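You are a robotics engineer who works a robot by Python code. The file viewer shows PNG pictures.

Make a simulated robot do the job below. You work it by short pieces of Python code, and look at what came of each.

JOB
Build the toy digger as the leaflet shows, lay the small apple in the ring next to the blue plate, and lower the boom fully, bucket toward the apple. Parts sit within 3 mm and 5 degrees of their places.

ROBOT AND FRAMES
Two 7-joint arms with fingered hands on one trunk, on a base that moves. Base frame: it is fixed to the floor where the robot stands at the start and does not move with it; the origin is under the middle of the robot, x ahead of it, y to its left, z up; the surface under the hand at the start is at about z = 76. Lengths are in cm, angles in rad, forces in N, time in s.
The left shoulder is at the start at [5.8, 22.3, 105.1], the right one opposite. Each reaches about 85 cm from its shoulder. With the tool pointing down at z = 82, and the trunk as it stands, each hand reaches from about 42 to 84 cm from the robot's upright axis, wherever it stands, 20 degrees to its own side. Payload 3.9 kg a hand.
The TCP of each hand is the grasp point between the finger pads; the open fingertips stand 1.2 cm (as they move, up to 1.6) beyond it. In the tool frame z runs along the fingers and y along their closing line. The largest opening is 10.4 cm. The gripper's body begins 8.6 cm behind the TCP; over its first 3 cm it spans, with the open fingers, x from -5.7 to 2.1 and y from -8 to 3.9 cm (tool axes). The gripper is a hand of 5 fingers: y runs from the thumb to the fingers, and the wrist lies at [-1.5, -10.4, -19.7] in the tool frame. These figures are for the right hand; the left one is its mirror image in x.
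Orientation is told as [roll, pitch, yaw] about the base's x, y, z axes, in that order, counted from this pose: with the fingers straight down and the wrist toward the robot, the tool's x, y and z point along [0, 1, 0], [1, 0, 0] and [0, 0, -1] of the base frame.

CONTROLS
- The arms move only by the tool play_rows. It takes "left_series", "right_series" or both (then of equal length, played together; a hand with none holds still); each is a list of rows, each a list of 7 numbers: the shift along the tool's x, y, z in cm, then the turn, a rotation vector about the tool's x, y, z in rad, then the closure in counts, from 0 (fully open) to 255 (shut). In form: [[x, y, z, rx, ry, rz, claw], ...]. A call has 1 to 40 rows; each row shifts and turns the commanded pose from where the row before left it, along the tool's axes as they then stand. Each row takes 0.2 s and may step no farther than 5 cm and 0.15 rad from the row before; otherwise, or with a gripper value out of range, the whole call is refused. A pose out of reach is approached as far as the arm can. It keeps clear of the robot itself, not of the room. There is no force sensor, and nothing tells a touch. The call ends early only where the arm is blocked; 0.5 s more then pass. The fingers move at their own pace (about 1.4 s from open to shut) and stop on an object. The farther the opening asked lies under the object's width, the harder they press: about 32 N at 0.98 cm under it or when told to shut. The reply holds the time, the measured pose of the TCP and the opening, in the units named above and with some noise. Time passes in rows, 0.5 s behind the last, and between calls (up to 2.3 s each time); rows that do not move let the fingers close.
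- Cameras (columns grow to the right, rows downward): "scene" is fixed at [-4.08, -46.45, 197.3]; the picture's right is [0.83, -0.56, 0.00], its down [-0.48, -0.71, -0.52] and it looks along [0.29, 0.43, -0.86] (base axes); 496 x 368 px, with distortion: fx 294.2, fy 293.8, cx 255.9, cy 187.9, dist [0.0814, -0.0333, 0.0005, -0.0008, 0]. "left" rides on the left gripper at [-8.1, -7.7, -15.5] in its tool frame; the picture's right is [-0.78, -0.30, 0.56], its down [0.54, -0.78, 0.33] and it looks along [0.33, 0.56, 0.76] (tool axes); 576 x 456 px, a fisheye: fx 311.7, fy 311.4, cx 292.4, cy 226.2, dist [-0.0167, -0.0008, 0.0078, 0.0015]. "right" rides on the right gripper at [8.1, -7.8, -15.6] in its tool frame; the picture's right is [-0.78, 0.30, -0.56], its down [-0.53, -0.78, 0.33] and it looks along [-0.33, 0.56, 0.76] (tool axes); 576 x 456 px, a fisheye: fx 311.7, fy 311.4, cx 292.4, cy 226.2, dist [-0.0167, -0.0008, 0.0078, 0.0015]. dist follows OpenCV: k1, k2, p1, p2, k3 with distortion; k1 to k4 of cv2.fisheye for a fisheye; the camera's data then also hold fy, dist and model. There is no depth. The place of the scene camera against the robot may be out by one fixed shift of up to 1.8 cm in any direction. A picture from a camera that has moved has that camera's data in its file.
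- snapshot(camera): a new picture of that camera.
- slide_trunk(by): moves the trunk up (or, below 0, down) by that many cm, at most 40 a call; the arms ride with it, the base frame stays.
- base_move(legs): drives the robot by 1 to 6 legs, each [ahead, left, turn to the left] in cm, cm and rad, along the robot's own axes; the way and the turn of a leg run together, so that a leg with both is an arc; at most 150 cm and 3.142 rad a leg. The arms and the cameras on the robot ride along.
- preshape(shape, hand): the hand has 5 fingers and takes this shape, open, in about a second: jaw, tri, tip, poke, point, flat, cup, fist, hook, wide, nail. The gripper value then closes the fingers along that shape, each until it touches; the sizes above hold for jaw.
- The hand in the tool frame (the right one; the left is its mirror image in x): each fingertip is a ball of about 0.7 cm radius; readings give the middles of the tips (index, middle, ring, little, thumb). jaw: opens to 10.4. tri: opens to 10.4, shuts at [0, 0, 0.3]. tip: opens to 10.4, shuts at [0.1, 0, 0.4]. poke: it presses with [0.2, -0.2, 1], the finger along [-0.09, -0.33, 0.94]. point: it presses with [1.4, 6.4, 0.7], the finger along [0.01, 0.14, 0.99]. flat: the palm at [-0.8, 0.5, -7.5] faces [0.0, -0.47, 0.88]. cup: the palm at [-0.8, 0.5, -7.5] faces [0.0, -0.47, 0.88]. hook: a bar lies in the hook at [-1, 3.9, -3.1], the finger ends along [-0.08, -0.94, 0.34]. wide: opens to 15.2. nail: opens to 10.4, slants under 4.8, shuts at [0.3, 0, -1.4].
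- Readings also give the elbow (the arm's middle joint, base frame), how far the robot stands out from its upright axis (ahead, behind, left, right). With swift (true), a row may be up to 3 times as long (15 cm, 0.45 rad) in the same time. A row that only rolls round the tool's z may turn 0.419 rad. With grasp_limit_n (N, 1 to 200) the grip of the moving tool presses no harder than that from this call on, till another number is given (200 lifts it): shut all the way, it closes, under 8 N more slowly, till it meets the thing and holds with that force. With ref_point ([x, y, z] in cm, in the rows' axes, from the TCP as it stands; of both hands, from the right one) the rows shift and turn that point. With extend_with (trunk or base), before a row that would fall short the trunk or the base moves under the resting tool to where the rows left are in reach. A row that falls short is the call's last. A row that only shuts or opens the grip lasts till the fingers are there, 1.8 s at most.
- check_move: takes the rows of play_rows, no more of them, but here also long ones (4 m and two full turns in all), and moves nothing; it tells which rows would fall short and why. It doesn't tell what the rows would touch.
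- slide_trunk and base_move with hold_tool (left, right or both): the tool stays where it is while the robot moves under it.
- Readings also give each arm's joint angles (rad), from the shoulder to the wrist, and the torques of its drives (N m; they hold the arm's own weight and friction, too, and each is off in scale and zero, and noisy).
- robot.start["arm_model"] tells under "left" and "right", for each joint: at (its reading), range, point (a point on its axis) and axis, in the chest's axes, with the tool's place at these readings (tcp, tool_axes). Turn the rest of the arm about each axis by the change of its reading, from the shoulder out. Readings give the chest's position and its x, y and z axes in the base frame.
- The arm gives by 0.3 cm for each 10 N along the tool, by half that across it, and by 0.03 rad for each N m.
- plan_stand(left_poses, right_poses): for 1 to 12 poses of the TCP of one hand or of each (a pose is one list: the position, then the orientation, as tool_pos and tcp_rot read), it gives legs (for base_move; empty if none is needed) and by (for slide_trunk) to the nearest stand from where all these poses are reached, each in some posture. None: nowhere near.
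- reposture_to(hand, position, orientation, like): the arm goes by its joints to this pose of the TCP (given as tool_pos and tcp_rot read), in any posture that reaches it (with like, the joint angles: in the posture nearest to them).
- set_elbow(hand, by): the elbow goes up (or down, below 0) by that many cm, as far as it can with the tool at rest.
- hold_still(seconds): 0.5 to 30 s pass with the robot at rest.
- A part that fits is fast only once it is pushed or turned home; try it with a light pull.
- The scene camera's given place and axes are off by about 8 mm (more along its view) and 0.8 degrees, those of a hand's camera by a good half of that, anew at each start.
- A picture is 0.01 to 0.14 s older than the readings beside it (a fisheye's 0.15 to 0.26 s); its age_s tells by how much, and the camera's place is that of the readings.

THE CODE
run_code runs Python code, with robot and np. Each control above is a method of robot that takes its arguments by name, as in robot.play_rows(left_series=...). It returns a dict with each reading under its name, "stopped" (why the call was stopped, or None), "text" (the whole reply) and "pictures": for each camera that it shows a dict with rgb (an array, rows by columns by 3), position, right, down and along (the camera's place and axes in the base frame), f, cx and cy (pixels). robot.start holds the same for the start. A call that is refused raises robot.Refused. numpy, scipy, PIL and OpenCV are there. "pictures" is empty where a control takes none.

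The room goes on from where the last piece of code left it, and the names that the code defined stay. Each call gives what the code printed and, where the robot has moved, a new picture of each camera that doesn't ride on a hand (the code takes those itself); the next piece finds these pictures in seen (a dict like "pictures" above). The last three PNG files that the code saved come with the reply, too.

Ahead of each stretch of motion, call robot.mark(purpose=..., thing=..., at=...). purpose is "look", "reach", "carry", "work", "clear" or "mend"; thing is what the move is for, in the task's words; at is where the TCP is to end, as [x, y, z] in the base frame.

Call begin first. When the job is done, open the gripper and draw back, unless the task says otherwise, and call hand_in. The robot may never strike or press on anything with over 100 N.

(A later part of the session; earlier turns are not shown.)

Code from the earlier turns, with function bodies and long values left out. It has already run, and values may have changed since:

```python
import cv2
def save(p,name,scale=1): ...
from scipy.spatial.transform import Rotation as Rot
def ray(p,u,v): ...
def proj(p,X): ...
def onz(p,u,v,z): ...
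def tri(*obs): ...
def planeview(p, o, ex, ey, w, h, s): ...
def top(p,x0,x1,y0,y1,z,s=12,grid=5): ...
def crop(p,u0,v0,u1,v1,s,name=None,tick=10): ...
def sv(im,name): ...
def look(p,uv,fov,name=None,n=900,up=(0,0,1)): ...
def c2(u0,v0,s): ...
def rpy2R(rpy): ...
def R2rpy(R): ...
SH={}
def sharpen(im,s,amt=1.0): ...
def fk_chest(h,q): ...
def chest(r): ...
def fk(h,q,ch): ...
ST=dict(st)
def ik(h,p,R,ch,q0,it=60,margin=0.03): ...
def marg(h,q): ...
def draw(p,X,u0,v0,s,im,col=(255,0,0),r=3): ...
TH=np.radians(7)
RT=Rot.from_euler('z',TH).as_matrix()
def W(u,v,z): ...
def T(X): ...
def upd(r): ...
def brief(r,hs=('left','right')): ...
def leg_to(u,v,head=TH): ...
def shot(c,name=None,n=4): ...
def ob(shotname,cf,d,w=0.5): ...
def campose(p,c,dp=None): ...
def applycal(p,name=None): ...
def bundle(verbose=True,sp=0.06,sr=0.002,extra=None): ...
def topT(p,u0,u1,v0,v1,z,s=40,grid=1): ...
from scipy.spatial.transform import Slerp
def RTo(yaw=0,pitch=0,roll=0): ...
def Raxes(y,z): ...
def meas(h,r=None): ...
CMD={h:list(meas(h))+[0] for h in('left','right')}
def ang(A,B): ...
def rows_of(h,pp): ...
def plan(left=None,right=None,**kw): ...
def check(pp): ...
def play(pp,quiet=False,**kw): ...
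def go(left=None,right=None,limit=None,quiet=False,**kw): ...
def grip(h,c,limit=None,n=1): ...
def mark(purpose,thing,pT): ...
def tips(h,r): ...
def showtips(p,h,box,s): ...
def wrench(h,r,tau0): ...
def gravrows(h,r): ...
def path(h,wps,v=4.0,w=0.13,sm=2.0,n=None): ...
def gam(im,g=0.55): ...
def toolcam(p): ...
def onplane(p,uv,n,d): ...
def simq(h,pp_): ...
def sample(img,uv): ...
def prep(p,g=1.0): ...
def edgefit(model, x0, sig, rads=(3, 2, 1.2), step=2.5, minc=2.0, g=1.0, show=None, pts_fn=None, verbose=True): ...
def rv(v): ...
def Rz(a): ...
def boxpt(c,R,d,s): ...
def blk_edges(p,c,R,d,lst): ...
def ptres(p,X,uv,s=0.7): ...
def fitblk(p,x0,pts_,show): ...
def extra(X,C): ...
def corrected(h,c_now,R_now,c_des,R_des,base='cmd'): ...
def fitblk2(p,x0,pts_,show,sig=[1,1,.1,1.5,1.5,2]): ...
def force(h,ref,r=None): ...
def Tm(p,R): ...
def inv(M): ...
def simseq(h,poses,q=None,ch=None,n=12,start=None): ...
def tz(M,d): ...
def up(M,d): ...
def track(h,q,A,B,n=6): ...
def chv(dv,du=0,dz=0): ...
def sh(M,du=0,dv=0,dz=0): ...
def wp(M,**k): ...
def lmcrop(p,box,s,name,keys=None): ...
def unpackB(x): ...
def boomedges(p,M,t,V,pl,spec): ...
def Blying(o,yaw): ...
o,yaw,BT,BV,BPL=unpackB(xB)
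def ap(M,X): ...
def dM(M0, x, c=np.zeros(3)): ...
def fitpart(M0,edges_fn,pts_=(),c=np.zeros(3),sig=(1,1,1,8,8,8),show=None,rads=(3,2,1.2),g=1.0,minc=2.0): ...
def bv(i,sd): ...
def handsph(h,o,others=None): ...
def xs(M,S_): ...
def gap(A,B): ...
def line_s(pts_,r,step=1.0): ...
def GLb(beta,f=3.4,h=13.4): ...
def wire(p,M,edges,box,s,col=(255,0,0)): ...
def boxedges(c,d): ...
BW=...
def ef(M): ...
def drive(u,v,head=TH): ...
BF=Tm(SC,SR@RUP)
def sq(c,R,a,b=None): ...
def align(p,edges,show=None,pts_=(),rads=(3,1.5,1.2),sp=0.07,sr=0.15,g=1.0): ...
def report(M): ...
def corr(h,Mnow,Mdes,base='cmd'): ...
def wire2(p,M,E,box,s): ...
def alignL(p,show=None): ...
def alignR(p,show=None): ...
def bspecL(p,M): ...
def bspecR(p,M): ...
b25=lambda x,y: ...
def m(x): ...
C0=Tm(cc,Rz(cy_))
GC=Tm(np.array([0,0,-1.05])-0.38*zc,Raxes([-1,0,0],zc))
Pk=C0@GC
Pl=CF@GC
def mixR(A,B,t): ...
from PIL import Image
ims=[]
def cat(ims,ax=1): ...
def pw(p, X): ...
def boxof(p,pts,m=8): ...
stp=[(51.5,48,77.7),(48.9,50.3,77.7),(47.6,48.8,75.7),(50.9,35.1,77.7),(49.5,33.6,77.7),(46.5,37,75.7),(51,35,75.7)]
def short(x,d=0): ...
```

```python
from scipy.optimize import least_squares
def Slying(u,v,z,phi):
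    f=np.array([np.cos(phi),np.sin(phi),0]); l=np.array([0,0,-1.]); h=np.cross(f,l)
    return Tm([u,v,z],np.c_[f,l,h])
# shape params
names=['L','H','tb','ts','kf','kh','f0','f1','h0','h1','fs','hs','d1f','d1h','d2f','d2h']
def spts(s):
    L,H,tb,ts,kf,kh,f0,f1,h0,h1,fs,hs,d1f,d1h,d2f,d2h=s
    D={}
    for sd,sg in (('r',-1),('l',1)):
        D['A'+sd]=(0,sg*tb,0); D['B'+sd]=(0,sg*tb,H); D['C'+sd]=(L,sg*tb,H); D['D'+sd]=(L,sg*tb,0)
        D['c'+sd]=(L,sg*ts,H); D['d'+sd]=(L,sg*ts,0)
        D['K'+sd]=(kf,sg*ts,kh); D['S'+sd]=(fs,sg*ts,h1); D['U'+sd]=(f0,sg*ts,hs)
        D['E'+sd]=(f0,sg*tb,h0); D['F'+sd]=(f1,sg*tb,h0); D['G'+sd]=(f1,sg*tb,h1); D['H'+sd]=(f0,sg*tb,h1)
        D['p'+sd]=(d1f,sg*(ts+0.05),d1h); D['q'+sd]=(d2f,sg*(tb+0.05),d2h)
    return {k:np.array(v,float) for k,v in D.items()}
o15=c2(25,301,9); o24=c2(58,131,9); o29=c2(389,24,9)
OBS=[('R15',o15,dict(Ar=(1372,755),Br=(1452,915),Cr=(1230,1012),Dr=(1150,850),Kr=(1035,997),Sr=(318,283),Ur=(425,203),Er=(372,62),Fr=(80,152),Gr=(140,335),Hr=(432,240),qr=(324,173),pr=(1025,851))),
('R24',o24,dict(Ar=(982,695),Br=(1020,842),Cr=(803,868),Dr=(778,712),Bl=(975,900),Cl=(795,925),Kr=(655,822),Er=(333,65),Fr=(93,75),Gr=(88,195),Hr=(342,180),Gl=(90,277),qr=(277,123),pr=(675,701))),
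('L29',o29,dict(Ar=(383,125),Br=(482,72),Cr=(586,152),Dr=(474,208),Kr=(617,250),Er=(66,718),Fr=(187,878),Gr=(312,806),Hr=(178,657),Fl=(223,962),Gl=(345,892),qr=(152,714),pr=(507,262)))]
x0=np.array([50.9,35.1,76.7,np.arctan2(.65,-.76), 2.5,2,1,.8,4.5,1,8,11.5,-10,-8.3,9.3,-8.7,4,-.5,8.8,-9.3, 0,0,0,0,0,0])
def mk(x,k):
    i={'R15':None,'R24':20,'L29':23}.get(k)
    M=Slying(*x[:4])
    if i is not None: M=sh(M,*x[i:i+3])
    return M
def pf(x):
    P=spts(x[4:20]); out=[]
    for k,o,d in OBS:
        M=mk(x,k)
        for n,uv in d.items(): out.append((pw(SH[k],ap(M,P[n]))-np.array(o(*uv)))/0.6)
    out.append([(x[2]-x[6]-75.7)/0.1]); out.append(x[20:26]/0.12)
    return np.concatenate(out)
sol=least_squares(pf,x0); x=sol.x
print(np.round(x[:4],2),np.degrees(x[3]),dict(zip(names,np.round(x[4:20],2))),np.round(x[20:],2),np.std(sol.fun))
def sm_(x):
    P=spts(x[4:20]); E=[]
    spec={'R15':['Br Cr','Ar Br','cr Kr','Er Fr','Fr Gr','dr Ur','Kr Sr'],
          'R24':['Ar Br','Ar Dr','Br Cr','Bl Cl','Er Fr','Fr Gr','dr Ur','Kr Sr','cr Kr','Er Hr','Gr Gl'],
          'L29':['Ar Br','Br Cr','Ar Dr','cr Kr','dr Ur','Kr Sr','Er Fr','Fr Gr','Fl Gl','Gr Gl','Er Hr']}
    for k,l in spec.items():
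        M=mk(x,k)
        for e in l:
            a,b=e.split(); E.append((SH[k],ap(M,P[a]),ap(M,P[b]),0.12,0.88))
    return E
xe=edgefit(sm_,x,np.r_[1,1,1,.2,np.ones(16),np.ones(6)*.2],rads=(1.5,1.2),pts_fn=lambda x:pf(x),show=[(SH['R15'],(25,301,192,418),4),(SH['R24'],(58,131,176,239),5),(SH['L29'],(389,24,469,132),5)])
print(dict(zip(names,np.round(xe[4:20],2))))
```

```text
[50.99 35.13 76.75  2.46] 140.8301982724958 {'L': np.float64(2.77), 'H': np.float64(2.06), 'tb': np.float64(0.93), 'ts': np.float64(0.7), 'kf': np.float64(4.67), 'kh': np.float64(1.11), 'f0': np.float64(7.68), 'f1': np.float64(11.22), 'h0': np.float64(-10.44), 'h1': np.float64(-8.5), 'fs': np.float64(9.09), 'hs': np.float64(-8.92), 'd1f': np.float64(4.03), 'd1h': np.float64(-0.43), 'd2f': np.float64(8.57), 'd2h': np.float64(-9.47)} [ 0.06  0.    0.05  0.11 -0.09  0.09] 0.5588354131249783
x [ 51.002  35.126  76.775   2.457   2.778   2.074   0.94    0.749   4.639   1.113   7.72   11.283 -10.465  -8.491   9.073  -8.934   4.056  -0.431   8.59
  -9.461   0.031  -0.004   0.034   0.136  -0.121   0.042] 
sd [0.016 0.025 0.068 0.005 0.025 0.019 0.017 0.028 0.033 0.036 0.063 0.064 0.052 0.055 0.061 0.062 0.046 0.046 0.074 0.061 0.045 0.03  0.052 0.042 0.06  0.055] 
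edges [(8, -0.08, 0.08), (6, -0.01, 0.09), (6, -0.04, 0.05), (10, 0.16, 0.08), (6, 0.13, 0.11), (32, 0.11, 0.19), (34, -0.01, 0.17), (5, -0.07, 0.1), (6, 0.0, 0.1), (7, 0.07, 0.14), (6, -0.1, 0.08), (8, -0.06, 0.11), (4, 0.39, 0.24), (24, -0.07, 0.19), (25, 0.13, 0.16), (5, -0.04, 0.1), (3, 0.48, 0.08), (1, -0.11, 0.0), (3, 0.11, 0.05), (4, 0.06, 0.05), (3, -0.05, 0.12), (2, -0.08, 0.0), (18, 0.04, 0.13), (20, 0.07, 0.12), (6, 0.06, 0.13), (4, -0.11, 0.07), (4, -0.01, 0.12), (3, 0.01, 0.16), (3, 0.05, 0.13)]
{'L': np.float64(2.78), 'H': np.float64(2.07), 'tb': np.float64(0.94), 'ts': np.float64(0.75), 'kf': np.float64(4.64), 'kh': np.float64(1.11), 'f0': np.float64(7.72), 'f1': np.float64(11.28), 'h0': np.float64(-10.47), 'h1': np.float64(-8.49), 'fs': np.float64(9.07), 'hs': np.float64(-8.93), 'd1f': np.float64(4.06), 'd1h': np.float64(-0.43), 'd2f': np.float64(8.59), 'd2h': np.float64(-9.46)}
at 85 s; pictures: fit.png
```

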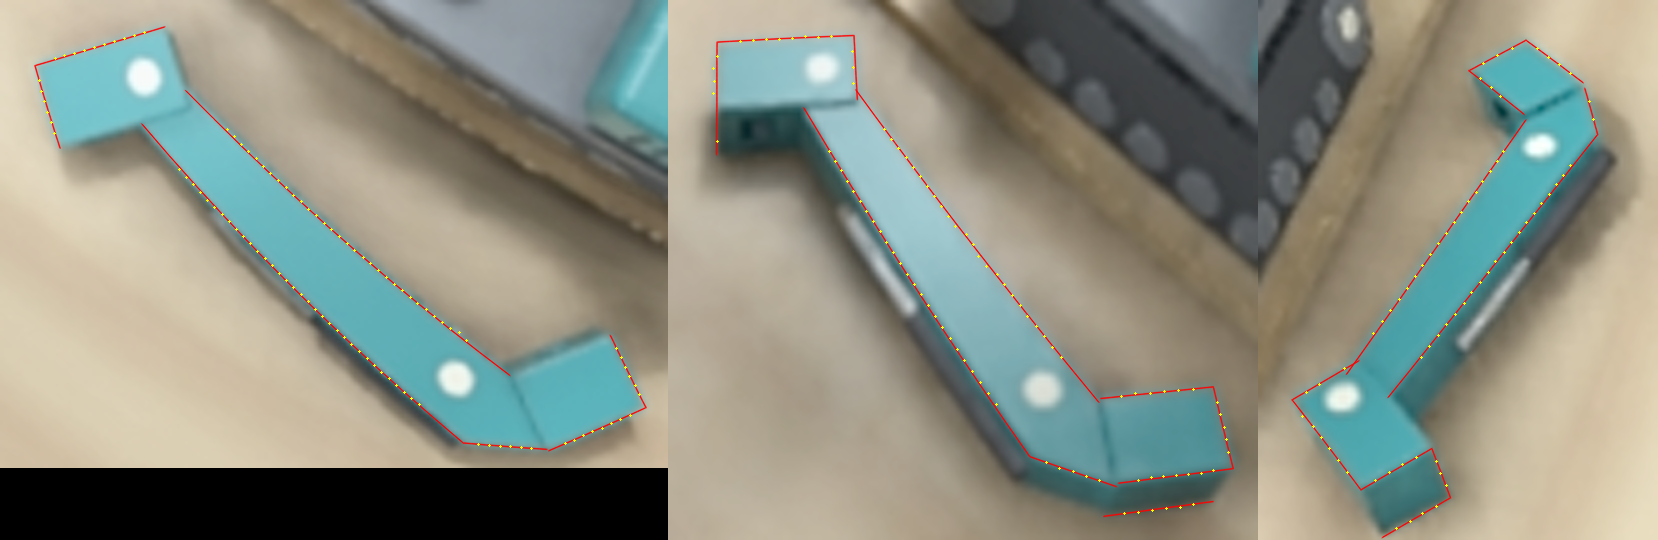

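```python
SX=xe.copy(); SP=spts(SX[4:20]); S0=Slying(*SX[:4])
def rect(p,M,o,ex,ey,a0,a1,b0,b1,s=100,g=0.5,grid=0.5):
    A,B=np.meshgrid(np.arange(a0,a1,1/s),np.arange(b1,b0,-1/s))
    X=np.array(o,float)+A[...,None]*np.array(ex,float)+B[...,None]*np.array(ey,float)
    Xw=(X.reshape(-1,3)@M[:3,:3].T+M[:3,3])@RT.T
    uv=np.array(proj(p,Xw)).reshape(A.shape+(2,)).astype(np.float32)
    im=cv2.remap(np.array(p['rgb']).astype(np.float32),uv[...,0],uv[...,1],cv2.INTER_CUBIC)
    im=(255*(np.clip(im,0,255)/255)**g).astype(np.uint8).copy()
    for a in np.arange(np.ceil(a0/grid)*grid,a1,grid):
        cv2.putText(im,'%g'%a,(int((a-a0)*s)-8,12),0,0.35,(255,0,0),1)
        for b in np.arange(np.ceil(b0/grid)*grid,b1,grid): cv2.circle(im,(int((a-a0)*s),int((b1-b)*s)),1,(255,0,0),-1)
    for b in np.arange(np.ceil(b0/grid)*grid,b1,grid): cv2.putText(im,'%g'%b,(0,int((b1-b)*s)+4),0,0.35,(255,0,0),1)
    return im
import cv2
i1=rect(SH['L29'],mk(SX,'L29'),(0,0,0),(1,0,0),(0,-1,0),-1,4,-1.8,1.8)
i2=rect(SH['R24'],mk(SX,'R24'),(0,0,SX[13]),(1,0,0),(0,-1,0),7.3,12.3,-1.8,1.8)
i3=rect(SH['R28'],mk(SX,'R24'),(0,0,SX[13]),(1,0,0),(0,-1,0),7.3,12.3,-1.8,1.8)
i4=rect(SH['L0'],S0,(0,0,0),(1,0,0),(0,-1,0),-1,4,-1.8,1.8)
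cat([cat([i1,i4]),cat([i2,i3])],0).save('a.png')
print(BV)
```

```text
[[-1.04387613  0.        ]
 [-0.73004361  6.83732775]
 [ 1.36548903 12.47185716]
 [ 4.66114849 15.39726609]
 [12.44426471 18.88058222]
 [15.07223533 18.80915803]
 [15.11000183 17.46757439]
 [ 5.72600306 12.66494659]
 [ 2.78786459  8.38771145]
 [ 1.04387613  0.        ]]
at 85 s; pictures: a.png
```

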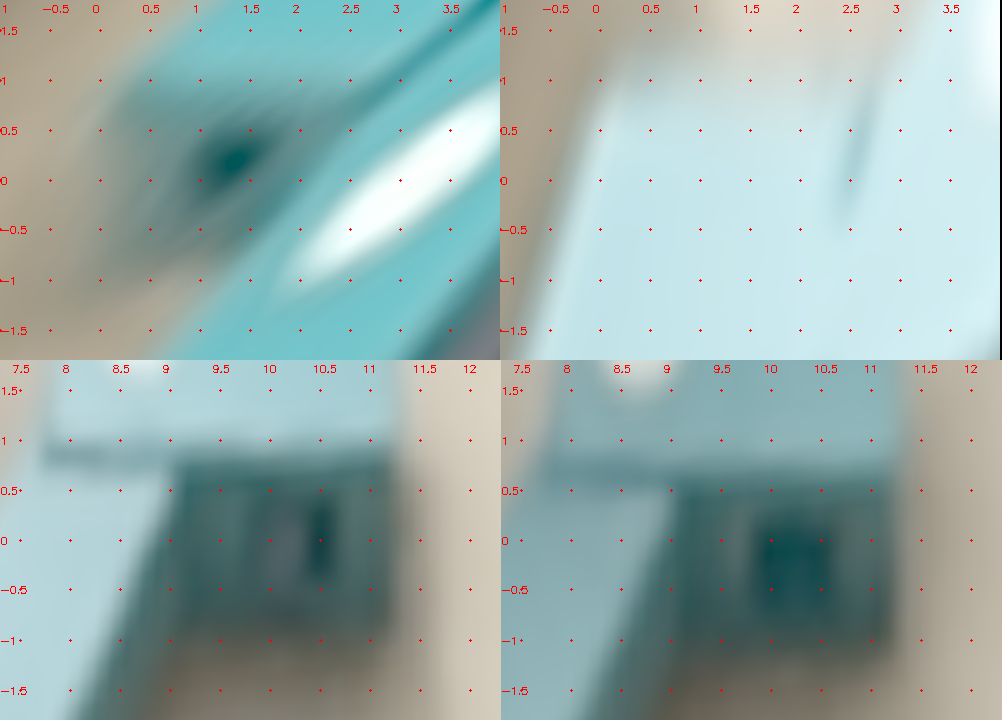

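```python
q=np.array(ST['right_joint angles']); ch0=chest(ST); print(short(ch0))
Rc=Tm(*CMD['right'][:2])
o=ik('right',RT@Rc[:3,3],RT@Rc[:3,:3],ch0,q); print(short(o)); print(short(fk('right',q,ch0)))
print(short(chv(20)))
print('left tips',np.round(tips('left',ST),2) if True else '')
p_,R_=meas('left')[:2]; print(np.round((np.array([T(np.array(t)) for t in ST['left_fingertips']])-p_)@R_,2), ST['left_fingertips'])
print(ST['trunk travel left (down, up)'],ST['stands out'])
```

```text
tuple2[arr(3,)[ -0.69  39.25 105.38], arr(3, 3)]
tuple2[arr(7,), np.float64(2.7582976536963483e-05)]
tuple4[arr(3,)[38.85 29.07 94.99], arr(3, 3), arr(7, 3), arr(7, 3)]
tuple2[arr(3,)[ -3.13  59.1  105.38], arr(3, 3)]
left tips [[38.57 73.74 88.6 ]
 [39.25 75.25 88.64]
 [36.45 78.49 94.52]
 [37.09 79.59 95.19]
 [32.99 77.45 88.77]]
[[-80.92   1.38  89.01]
 [-80.23   2.89  89.04]
 [-83.02   6.1   94.95]
 [-82.38   7.2   95.62]
 [-86.5    5.09  89.2 ]] [[-0.71, 3.28, 0.42], [0.94, 3.18, 0.38], [2.47, -0.81, -5.51], [3.74, -0.76, -6.19], [-0.03, -3.39, 0.25]]
[-17.5, 21.6] [49.5, 42.5, 61.6, 54.5]
at 85 s; pictures: none, as the robot has not moved
```

```python
RNG={h:np.array(robot.start['arm_model'][h]['range']) for h in ('left','right')}
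def margs(h,q): return np.minimum(q-RNG[h][:,0],RNG[h][:,1]-q)
def trk(h,q,poses,ch,n=8):
    """follow poses[0]->poses[1]..., returns q list, min margin, max err, joint travel"""
    q=np.array(q,float); qs=[]; mm=9; me=0; tr=0
    for A,B in zip(poses[:-1],poses[1:]):
        sl=Slerp([0,1],Rot.from_matrix([A[:3,:3],B[:3,:3]]))
        for t in np.linspace(0,1,n+1)[1:]:
            qn,e=ik(h,RT@(A[:3,3]*(1-t)+B[:3,3]*t),RT@sl(t).as_matrix(),ch,q)
            tr+=np.abs(qn-q).max(); q=qn; mm=min(mm,margs(h,q).min()); me=max(me,e)
        qs.append(q.copy())
    return qs,mm,me,tr
def frame(y,z,p):
    y=np.array(y,float);z=np.array(z,float); z/=np.linalg.norm(z); y=y-z*(y@z); y/=np.linalg.norm(y)
    return Tm(p,np.c_[np.cross(y,z),y,z])
sdir=np.array([8.4-3.7,0,-8.7-0.55]); sdir/=np.linalg.norm(sdir); ndir=np.array([-sdir[2],0,sdir[0]]); print(sdir,ndir)
GLs=frame(-ndir,[0,1,0],np.array([3.7,0,0.55])+sdir*6.5+np.array([0,-0.4,0]))
def GRs(t):  # right grasp of the top block, tilt t deg from behind
    t=np.radians(t); z=np.array([np.sin(t),0,-np.cos(t)])
    return frame([0,-1,0],z,np.array([1.39,0,1.15])-0.4*z)
SFin=BF@Tm([13.81-1.39,0,18.85],np.eye(3))
print(S0@GLs)
qR=np.array(ST['right_joint angles']); qL=np.array(ST['left_joint angles'])
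Lc=Tm(*CMD['left'][:2])
for v in (39,48,55,60,65):
    ch=chv(v-39)
    # right
    a=trk('right',qR,[Rc,Rc],ch); q=a[0][-1]
    a=trk('right',q,[Rc,up(Pk,7),Pk,up(Pk,8)],ch); b=trk('right',a[0][-1],[up(Pk,8),sh(up(Pl,6),-8,-15),up(Pl,4),Pl],ch)
    print(v,'cab pick',np.round(a[0][1],2),np.round(a[1:],2),'place',np.round(b[0][-1],2),np.round(b[1:],2))
    c=trk('left',qL,[Lc,Lc,up(S0@GLs,7),S0@GLs],ch); print('   stick pick',np.round(c[0][-1],2),np.round(c[1:],2))
    for t in (0,20,35):
        F=SFin@GRs(t)
        d=trk('right',b[0][-1],[Pl,sh(up(Pl,8),-8),sh(up(F,3),-10),up(F,3),F],ch); print('   ins',t,np.round(d[0][-1],2),np.round(d[1:],2))
```

```text
[ 0.45298706  0.         -0.89151709] [0.89151709 0.         0.45298706]
[[ 0.21321224  0.97700591  0.         49.17426741]
 [ 0.97700591 -0.21321224  0.         43.3918964 ]
 [ 0.          0.         -1.         77.17536105]
 [ 0.          0.          0.          1.        ]]
39 cab pick [ 1.92  1.31 -2.1   2.37 -2.43  1.85 -0.03] [0.03 0.13 2.38] place [ 2.   -0.21 -1.93  1.34 -1.78  1.87  0.07] [0.03 0.   1.86]
   stick pick [ 1.66  0.56 -1.75  2.08  0.75 -1.3   1.48] [0.24 0.   1.67]
   ins 0 [ 2.22 -0.37 -1.57  0.65 -1.71  1.47 -2.12] [0.03 0.08 3.2 ]
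   ins 20 [ 2.16 -0.12 -1.53  1.   -1.7   1.25 -1.82] [0.03 0.   2.63]
   ins 35 [ 2.11  0.04 -1.53  1.23 -1.74  1.03 -1.61] [0.03 0.   2.34]
48 cab pick [ 0.61  1.58 -0.75  2.24 -2.55  1.64 -0.35] [0.03 0.08 2.25] place [ 2.    0.07 -1.91  1.64 -1.87  1.89  0.11] [0.03 0.   2.92]
   stick pick [ 1.68  0.26 -1.76  1.91  0.79 -1.35  1.58] [0.23 0.   1.81]
   ins 0 [ 2.24 -0.06 -1.6   1.05 -1.69  1.48 -2.03] [0.03 0.   2.9 ]
   ins 20 [ 2.16  0.16 -1.53  1.3  -1.69  1.25 -1.81] [0.03 0.   2.61]
   ins 35 [ 2.1   0.3  -1.53  1.46 -1.71  1.03 -1.65] [0.03 0.   2.42]
55 cab pick [ 1.69  1.69 -1.81  2.09 -2.56  1.45 -0.52] [0.06 0.   2.07] place [ 1.97  0.3  -1.88  1.81 -1.97  1.92  0.07] [0.03 0.   1.6 ]
   stick pick [ 1.69  0.05 -1.77  1.72  0.83 -1.36  1.6 ] [0.22 0.   1.93]
   ins 0 [ 2.25  0.15 -1.61  1.27 -1.68  1.47 -2.02] [0.03 0.   2.86]
   ins 20 [ 2.18  0.36 -1.55  1.45 -1.66  1.23 -1.86] [0.03 0.   2.65]
   ins 35 [ 2.11  0.49 -1.54  1.57 -1.65  1.01 -1.74] [0.03 0.   2.51]
60 cab pick [ 1.76  1.73 -1.85  1.96 -2.54  1.32 -0.65] [0.17 0.   2.17] place [ 1.93  0.46 -1.85  1.91 -2.07  1.93 -0.  ] [0.03 0.   1.46]
   stick pick [ 1.7  -0.11 -1.77  1.56  0.87 -1.34  1.6 ] [0.23 0.   2.03]
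   ins 0 [ 2.26  0.29 -1.63  1.38 -1.67  1.45 -2.05] [0.03 0.   2.83]
   ins 20 [ 2.19  0.49 -1.58  1.52 -1.62  1.21 -1.92] [0.03 0.   2.68]
   ins 35 [ 2.13  0.62 -1.56  1.62 -1.58  0.99 -1.84] [0.03 0.   2.56]
65 cab pick [ 1.8   1.75 -1.88  1.81 -2.51  1.19 -0.77] [0.3  0.   2.26] place [ 1.89  0.62 -1.8   1.98 -2.17  1.94 -0.1 ] [0.03 0.   1.42]
   stick pick [ 1.69 -0.26 -1.78  1.36  0.9  -1.32  1.57] [0.14 0.   2.17]
   ins 0 [ 2.28  0.43 -1.66  1.46 -1.65  1.43 -2.1 ] [0.03 0.   2.81]
   ins 20 [ 2.21  0.61 -1.61  1.57 -1.57  1.19 -2.  ] [0.03 0.   2.69]
   ins 35 [ 2.15  0.74 -1.59  1.64 -1.5   0.98 -1.95] [0.03 0.   2.61]
at 85 s; pictures: none, as the robot has not moved
```

```python
for du in (0,-1):
    q=qR.copy(); ql=qL.copy()
    for s in np.linspace(0,1,9):
        ch=chv(19*s,du*s)
        q,e=ik('right',RT@Rc[:3,3],RT@Rc[:3,:3],ch,q); ql,el=ik('left',RT@Lc[:3,3],RT@Lc[:3,:3],ch,ql)
        print(du,round(19*s,1),np.round(q,2),round(e,3),np.round(ql,2),round(el,3))
print(leg_to(2.07,58))
print(np.round(np.array(ST['right_fingertips']),2))
```

```text
0 0.0 [ 1.97  0.95 -1.4   2.47 -1.93  1.56 -1.76] 0.0 [ 1.89  1.52 -1.59  2.12  1.65 -1.03 -0.  ] 0.0
0 2.4 [ 1.96  1.05 -1.38  2.48 -1.91  1.52 -1.85] 0.002 [ 1.89  1.47 -1.59  2.17  1.6  -1.03  0.1 ] 0.0
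0 4.8 [ 1.94  1.15 -1.36  2.48 -1.9   1.48 -1.94] 0.004 [ 1.89  1.42 -1.59  2.2   1.55 -1.03  0.2 ] 0.0
0 7.1 [ 1.93  1.25 -1.35  2.48 -1.88  1.44 -2.02] 0.001 [ 1.89  1.37 -1.59  2.23  1.49 -1.03  0.3 ] 0.0
0 9.5 [ 1.92  1.34 -1.34  2.47 -1.85  1.39 -2.12] 0.0 [ 1.9   1.3  -1.6   2.26  1.44 -1.04  0.4 ] 0.0
0 11.9 [ 1.91  1.43 -1.34  2.45 -1.82  1.35 -2.22] 0.0 [ 1.9   1.23 -1.6   2.28  1.39 -1.05  0.5 ] 0.0
0 14.2 [ 1.91  1.5  -1.34  2.42 -1.79  1.31 -2.32] 0.0 [ 1.9   1.16 -1.6   2.29  1.35 -1.06  0.6 ] 0.0
0 16.6 [ 1.9   1.57 -1.34  2.39 -1.76  1.27 -2.42] 0.0 [ 1.9   1.08 -1.6   2.29  1.31 -1.08  0.69] 0.0
0 19.0 [ 1.9   1.64 -1.35  2.35 -1.72  1.24 -2.52] 0.0 [ 1.9   1.   -1.6   2.29  1.27 -1.1   0.78] 0.0
-1 0.0 [ 1.97  0.95 -1.4   2.47 -1.93  1.56 -1.76] 0.0 [ 1.89  1.52 -1.59  2.12  1.65 -1.03 -0.  ] 0.0
-1 2.4 [ 1.96  1.05 -1.39  2.48 -1.92  1.52 -1.85] 0.0 [ 1.89  1.47 -1.59  2.16  1.6  -1.03  0.1 ] 0.0
-1 4.8 [ 1.95  1.15 -1.38  2.48 -1.9   1.47 -1.93] 0.0 [ 1.89  1.42 -1.59  2.19  1.55 -1.02  0.2 ] 0.0
-1 7.1 [ 1.94  1.24 -1.37  2.47 -1.88  1.43 -2.03] 0.0 [ 1.89  1.36 -1.59  2.22  1.49 -1.03  0.3 ] 0.0
-1 9.5 [ 1.94  1.33 -1.37  2.46 -1.86  1.39 -2.12] 0.0 [ 1.89  1.29 -1.6   2.24  1.44 -1.03  0.4 ] 0.0
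-1 11.9 [ 1.93  1.41 -1.37  2.43 -1.83  1.34 -2.22] 0.0 [ 1.9   1.22 -1.6   2.25  1.4  -1.04  0.49] 0.0
-1 14.2 [ 1.92  1.49 -1.37  2.4  -1.8   1.3  -2.32] 0.0 [ 1.9   1.15 -1.6   2.26  1.35 -1.06  0.59] 0.0
-1 16.6 [ 1.92  1.55 -1.37  2.36 -1.77  1.27 -2.42] 0.0 [ 1.9   1.07 -1.6   2.26  1.31 -1.07  0.67] 0.0
-1 19.0 [ 1.91  1.61 -1.37  2.32 -1.74  1.24 -2.52] 0.0 [ 1.9   0.99 -1.6   2.25  1.27 -1.09  0.75] 0.0
[0.01797451500048939, 18.991423388841447, -0.0018269523603969273]
[[ 0.6   3.69  0.38]
 [-1.09  3.54  0.39]
 [-2.74  3.71  0.03]
 [-4.19  3.91 -1.24]
 [-0.07 -3.81  0.27]]
at 85 s; pictures: none, as the robot has not moved
```

```python
def drive2(u,v,hold=None,head=TH,legs=None):
    old={h:Tm(*meas(h)[:2]) for h in CMD}
    kw={'hold_tool':hold} if hold else {}
    r=robot.base_move(legs=legs or [leg_to(u,v,head)],**kw); upd(r)
    for h in CMD:
        new=Tm(*meas(h)[:2]); M=new@inv(old[h])@Tm(*CMD[h][:2])
        CMD[h][0]=M[:3,3].copy(); CMD[h][1]=M[:3,:3].copy()
    brief(r); b=r['robot x, y, heading']; print('base T',np.round(T(np.array([b[0],b[1],0])),2),np.degrees(b[2]-TH),r['stopped'])
    return r
mark('reach','cab',Pk[:3,3])
r=drive2(1.0,58,'both')
print(r['text'][:400])
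r=robot.preshape(shape='tri',hand='right'); upd(r); CMD['right'][2]=0; brief(r)
print(CMD)
pR=shot('right','R30'); pL=shot('left','L30'); save(pR,'a.png',2)
```

```text
t 89.3 stopped None base [-6.04, 57.25, 0.123] chest [-4.15, 57.81, 105.65]
left T [44.97 70.77 89.04] rpyT [ -0.3   0.  -34.8] open 5.11 q [1.918, 0.981, -1.635, 2.25, 1.274, -1.075, 0.77] elbT [ 26. 107. 109.]
right T [42.08 24.19 94.99] rpyT [ 0.1 -5.   8.1] open 5.89 q [1.864, 1.607, -1.346, 2.316, -1.744, 1.218, -2.52] elbT [  7.   3. 105.]
base T [ 0.98 57.56  0.  ] 0.047380880109125285 None
time: 89.3
left_tool_pos: [36.01, 75.72, 89.04]
left_tcp_rot: [-0.005, 0.0, -0.485]
left_opening: 5.11
left_shape: tri
left_fingertips: [[-0.71, 3.28, 0.42], [0.94, 3.18, 0.38], [2.47, -0.81, -5.51], [3.74, -0.76, -6.19], [-0.03, -3.39, 0.25]]
left_joint angles: [1.918, 0.981, -1.635, 2.25, 1.274, -1.075, 0.77]
left_joint torques: [10.95, -1.48, 5.98, -0.38, -0.46, 0.38, 0.09]
left_elbow: [12.94, 
t 90.2 stopped None base [-6.04, 57.25, 0.123] chest [-4.17, 57.82, 105.65]
left T [44.94 70.78 89.04] rpyT [ -0.3   0.  -34.8] open 5.11 q [1.918, 0.981, -1.635, 2.25, 1.274, -1.075, 0.77] elbT [ 26. 107. 109.]
right T [42.07 24.2  95.02] rpyT [ 0.  -5.   8.1] open 9.69 q [1.864, 1.607, -1.346, 2.316, -1.744, 1.218, -2.52] elbT [  7.   3. 105.]
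{'left': [array([44.98798898, 70.820123  , 89.02      ]), array([[ 0.57357644,  0.81915204,  0.        ],
       [ 0.81915204, -0.57357644,  0.        ],
       [ 0.        ,  0.        , -1.        ]]), 130], 'right': [array([42.0325847 , 24.04004689, 95.12007608]), array([[-0.13899877,  0.98641323,  0.08756875],
       [ 0.99029055,  0.13863195,  0.01028653],
       [-0.00199306,  0.08814832, -0.99610537]]), 0]}
at 91 s; pictures: scene, a.png
```

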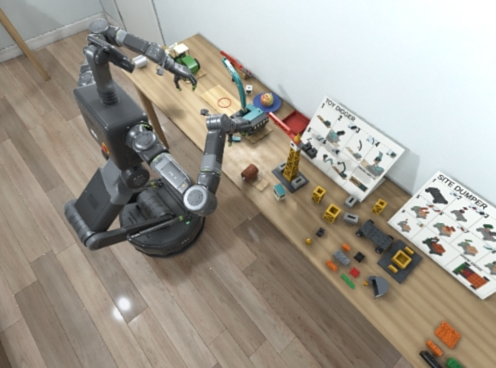

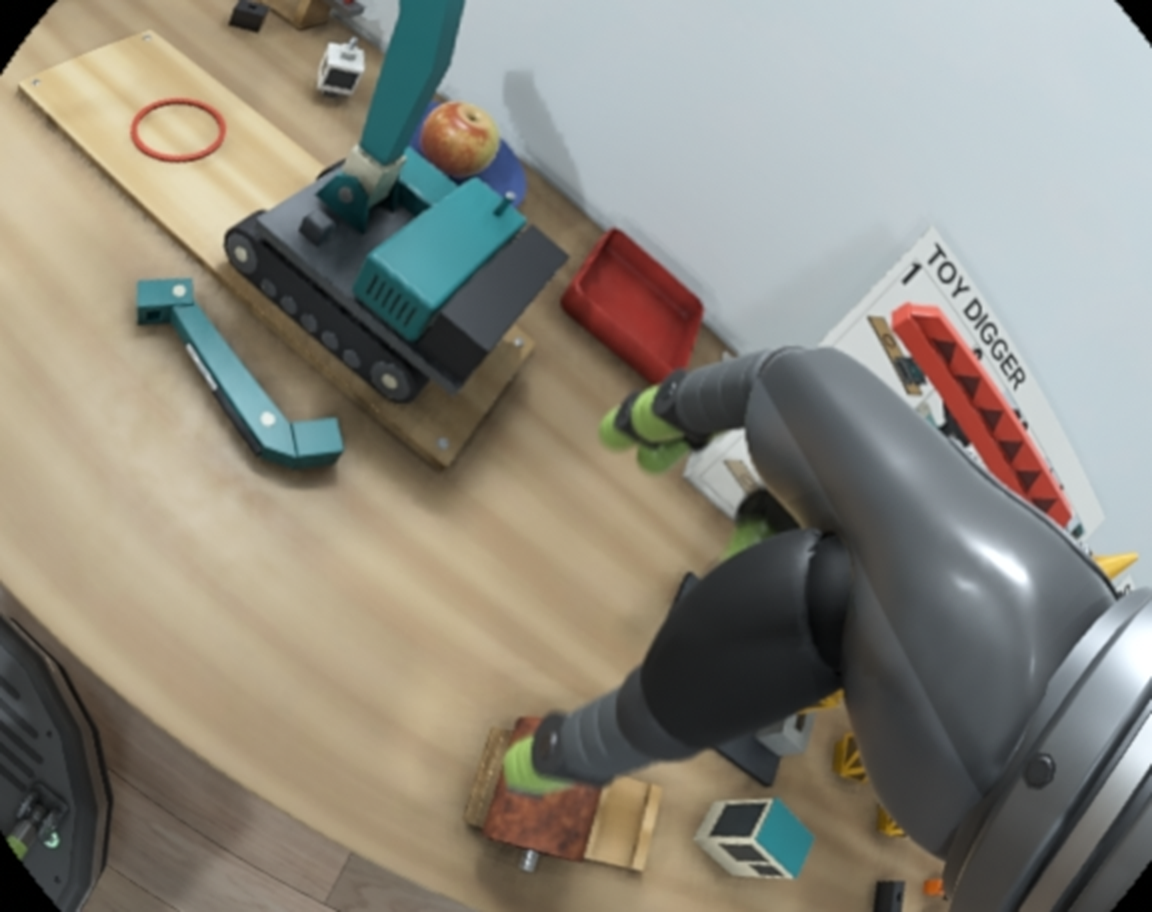

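```python
Rc=Tm(*CMD['right'][:2])
Pre=up(tz(Pk,-2),4.5)
Mid=Tm([41.5,8,93],mixR(Rc,Pre,0.62))
pp=plan(right=[wp(Mid,c=55),wp(Pre,c=55)])
check(pp)
OBST=np.vstack([line_s([(54.5,1,76),(54.5,1,108)],3.0),line_s([(55.5,-13,103.5),(55.5,20.5,103.5)],3.0),line_s([(39,9,79),(39,15,79)],3.2)])
for x in pp['right']:
    M=Tm(x[0],x[1]); print(np.round(x[0],1), gap(xs(M,handsph('right',8.2,None)),OBST))
```

```text
[18] every row is in reach
right fingertips at the last pose, as now bent (base frame): [[41.8, -3.6, 87.0], [40.3, -3.4, 86.0], [36.7, 3.7, 90.1], [35.4, 4.1, 90.1], [42.5, 8.2, 86.7]]
[42.  23.6 95.1] (4.2, 14, 67)
[42.  22.4 94.9] (4.7, 14, 66)
[41.9 20.8 94.7] (5.4, 2, 68)
[41.9 19.2 94.5] (5.7, 2, 66)
[41.8 17.6 94.3] (6.0, 2, 63)
[41.8 16.  94.1] (6.4, 2, 61)
[41.7 14.3 93.8] (7.0, 2, 59)
[41.7 12.7 93.6] (7.6, 2, 56)
[41.6 11.1 93.4] (7.4, 2, 22)
[41.5  9.5 93.2] (7.1, 0, 19)
[41.5  7.8 92.7] (6.8, 0, 18)
[41.5  6.1 91.9] (6.9, 0, 17)
[41.5  4.3 91. ] (7.1, 16, 69)
[41.5  2.5 90. ] (6.5, 16, 69)
[41.5  0.7 89. ] (6.3, 16, 69)
[41.5 -1.1 88. ] (6.5, 16, 69)
[41.5 -2.4 87.3] (7.0, 16, 69)
[41.5 -2.9 87.1] (7.2, 16, 69)
at 93 s; pictures: scene
```

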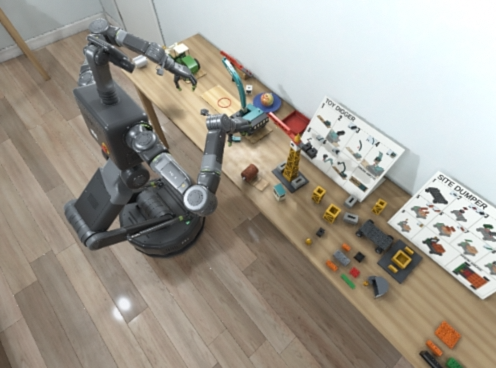

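```python
r=play(pp)
pR=shot('right','R31'); save(pR,'a.png',2)
CE=boxedges(np.array([0,0,-2.95]),np.array([5.55,3.5,5.9]))
print(short(CE))
cb=boxof(pR,[ap(C0,e[0]) for e in CE],15); print(cb)
sv(wire(pR,C0,CE,cb,7),'b.png')
```

```text
t 98.5 stopped None base [-6.04, 57.25, 0.123] chest [-4.05, 57.8, 105.19]
right T [41.52 -2.79 86.66] rpyT [  33.     0.3 -104.5] open 8.37 q [1.637, 1.745, -1.546, 2.056, -2.428, 1.473, -0.726] elbT [  3.   3. 105.]
  err [ 0.03  0.12 -0.39] [ 0.33 -0.09  0.26] tq [3.81, 1.18, 6.3, -0.33, -0.98, 0.06, -0.17]
list12[tuple2[arr(3,)[-2.78 -1.75 -5.9 ], arr(3,)[ 2.78 -1.75 -5.9 ]], tuple2[arr(3,)[-2.78 -1.75  0.  ], arr(3,)[ 2.78 -1.75  0.  ]], tuple2[arr(3,)[-2.78  1.75 -5.9 ], arr(3,)[ 2.78  1.75 -5.9 ]], tuple2[arr(3,)[-2.78  1.75  0.  ], arr(3,)[2.78 1.75 0.  ]]]
[232, 256, 330, 378]
at 99 s; pictures: scene, a.png, b.png
```

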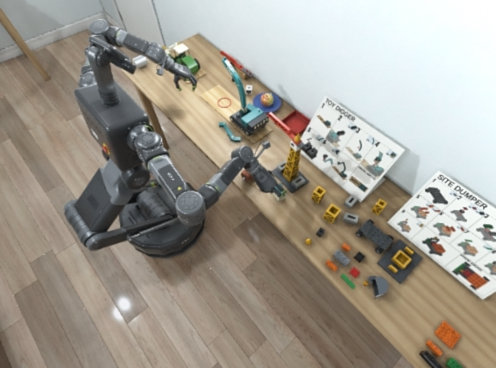

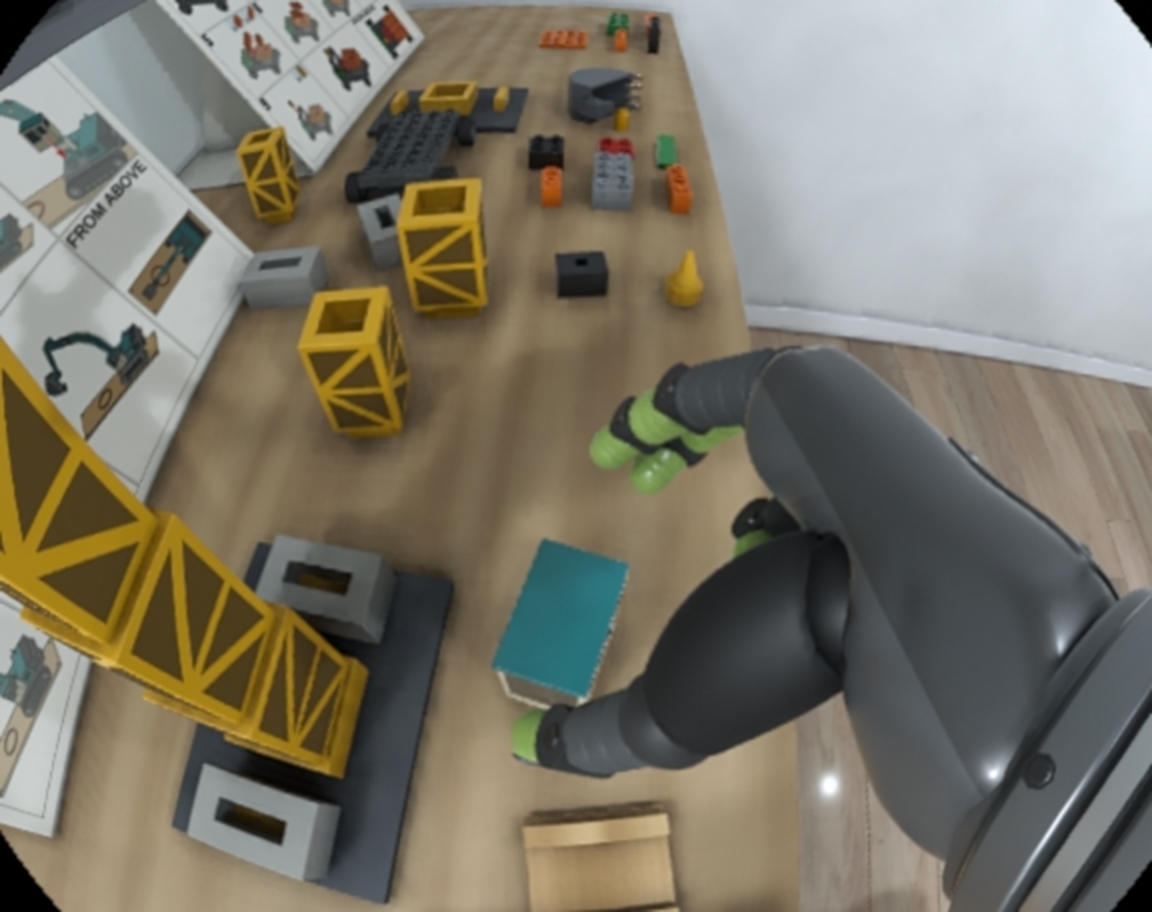

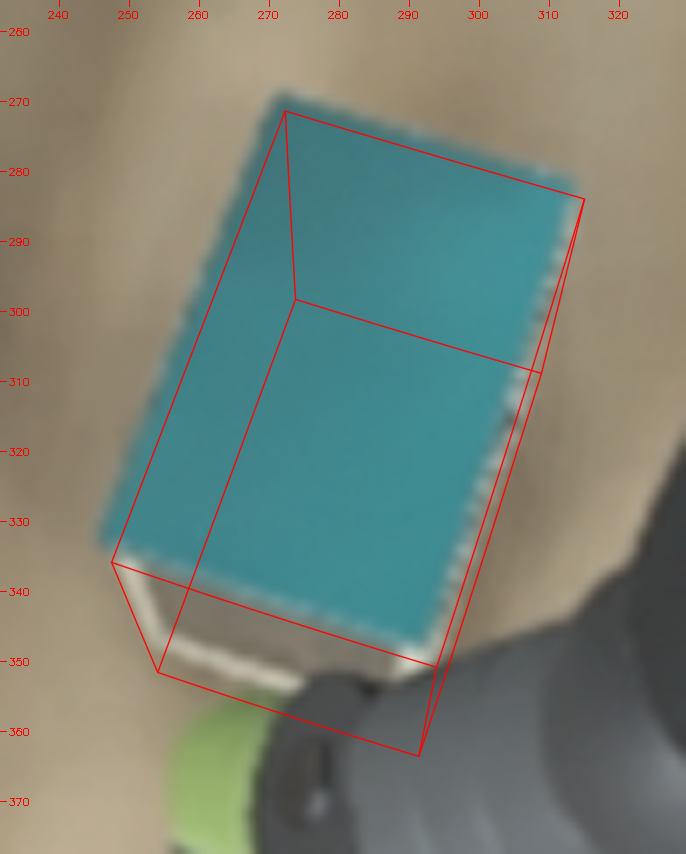

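```python
o=c2(232,256,7)
def cabedges(p,L=5.55,Wd=3.5,which=(0,1,2,3)):
    P=[np.array(x) for x in [(L/2,Wd/2,0),(L/2,-Wd/2,0),(-L/2,-Wd/2,0),(-L/2,Wd/2,0)]]
    return lambda M:[(p,ap(M,P[i]),ap(M,P[(i+1)%4]),0.1,0.9) for i in which]
def m_(x):
    M=Tm(C0[:3,3]+x[:3],Rz(75.2+x[3]))
    return cabedges(pR,x[4],x[5])(M)
x=edgefit(m_,np.array([0.1,-0.2,0,0,5.55,3.5]),[1,1,0.05,5,.3,.3],show=[(pR,cb,6)])
C1=Tm(C0[:3,3]+x[:3],Rz(75.2+x[3])); CL,CW=x[4:6]
im=look(pR,(50,185),26,n=900); sv(gam(im,0.7),'a.png')
im=look(pR,(302,47),14,n=700); sv(gam(im,0.7),'b.png')
```

```text
x [ 0.137 -0.18   0.001 -0.694  5.639  3.57 ] 
sd [0.01  0.02  0.05  0.374 0.023 0.022] 
edges [(14, -0.01, 0.15), (22, -0.0, 0.16), (14, 0.0, 0.12), (22, -0.07, 0.44)]
at 99 s; pictures: fit.png, a.png, b.png
```

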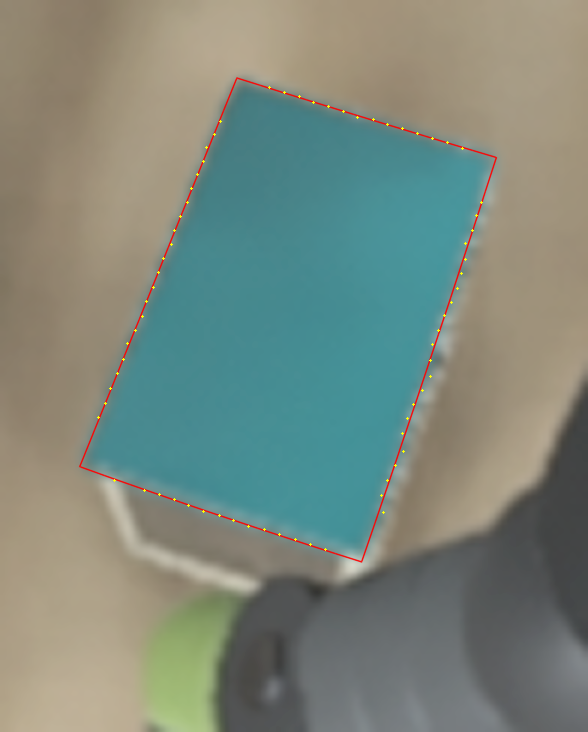

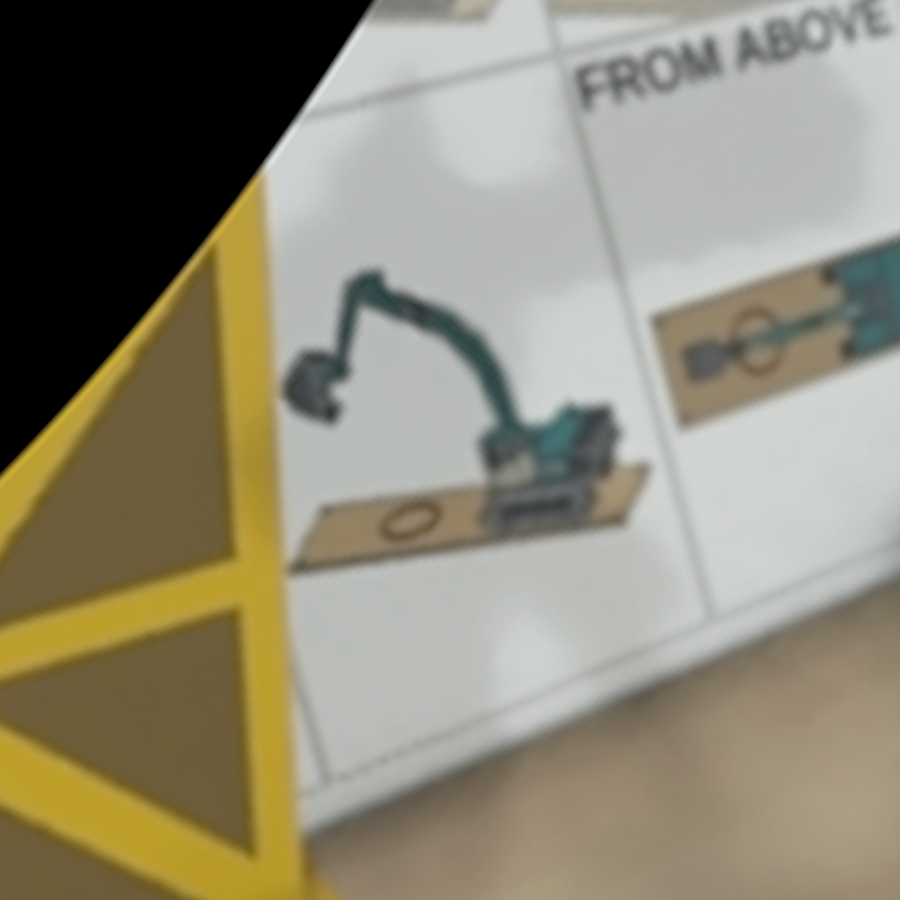

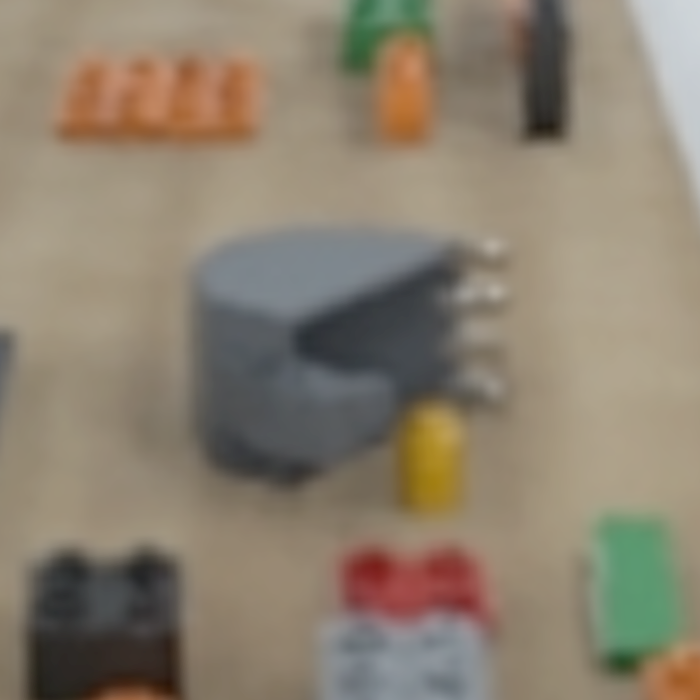

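```python
def tgt(h,M):
    m=meas(h); M2=M.copy(); M2[:3,3]=M[:3,3]+(CMD[h][0]-m[0]); return M2
Pk=C1@GC
G=tgt('right',Pk)
r=go(right=[wp(up(G,2.2),v=2.0),wp(G,v=1.0)])
print(np.round(Pk[:3,3],2))
pR=shot('right','R32')
cb=boxof(pR,[ap(C1,e[0]) for e in CE],45); 
CE=boxedges(np.array([0,0,-2.95]),np.array([CL,CW,5.9]))
sv(wire(pR,C1,CE,cb,5),'b.png'); save(pR,'a.png',2)
```

```text
t 100.3 stopped None base [-6.04, 57.25, 0.123] chest [-4.04, 57.8, 105.19]
right T [42.79 -3.29 80.97] rpyT [  32.8    0.3 -105. ] open 8.37 q [1.534, 1.677, -1.635, 1.979, -2.515, 1.361, -0.585] elbT [  6.   3. 105.]
  err [ 0.14  0.19 -0.29] [0.32 0.09 0.46] tq [4.63, 1.85, 6.29, 0.36, -0.94, 0.34, -0.11]
[42.68 -3.36 80.87]
at 100 s; pictures: scene, b.png, a.png
```

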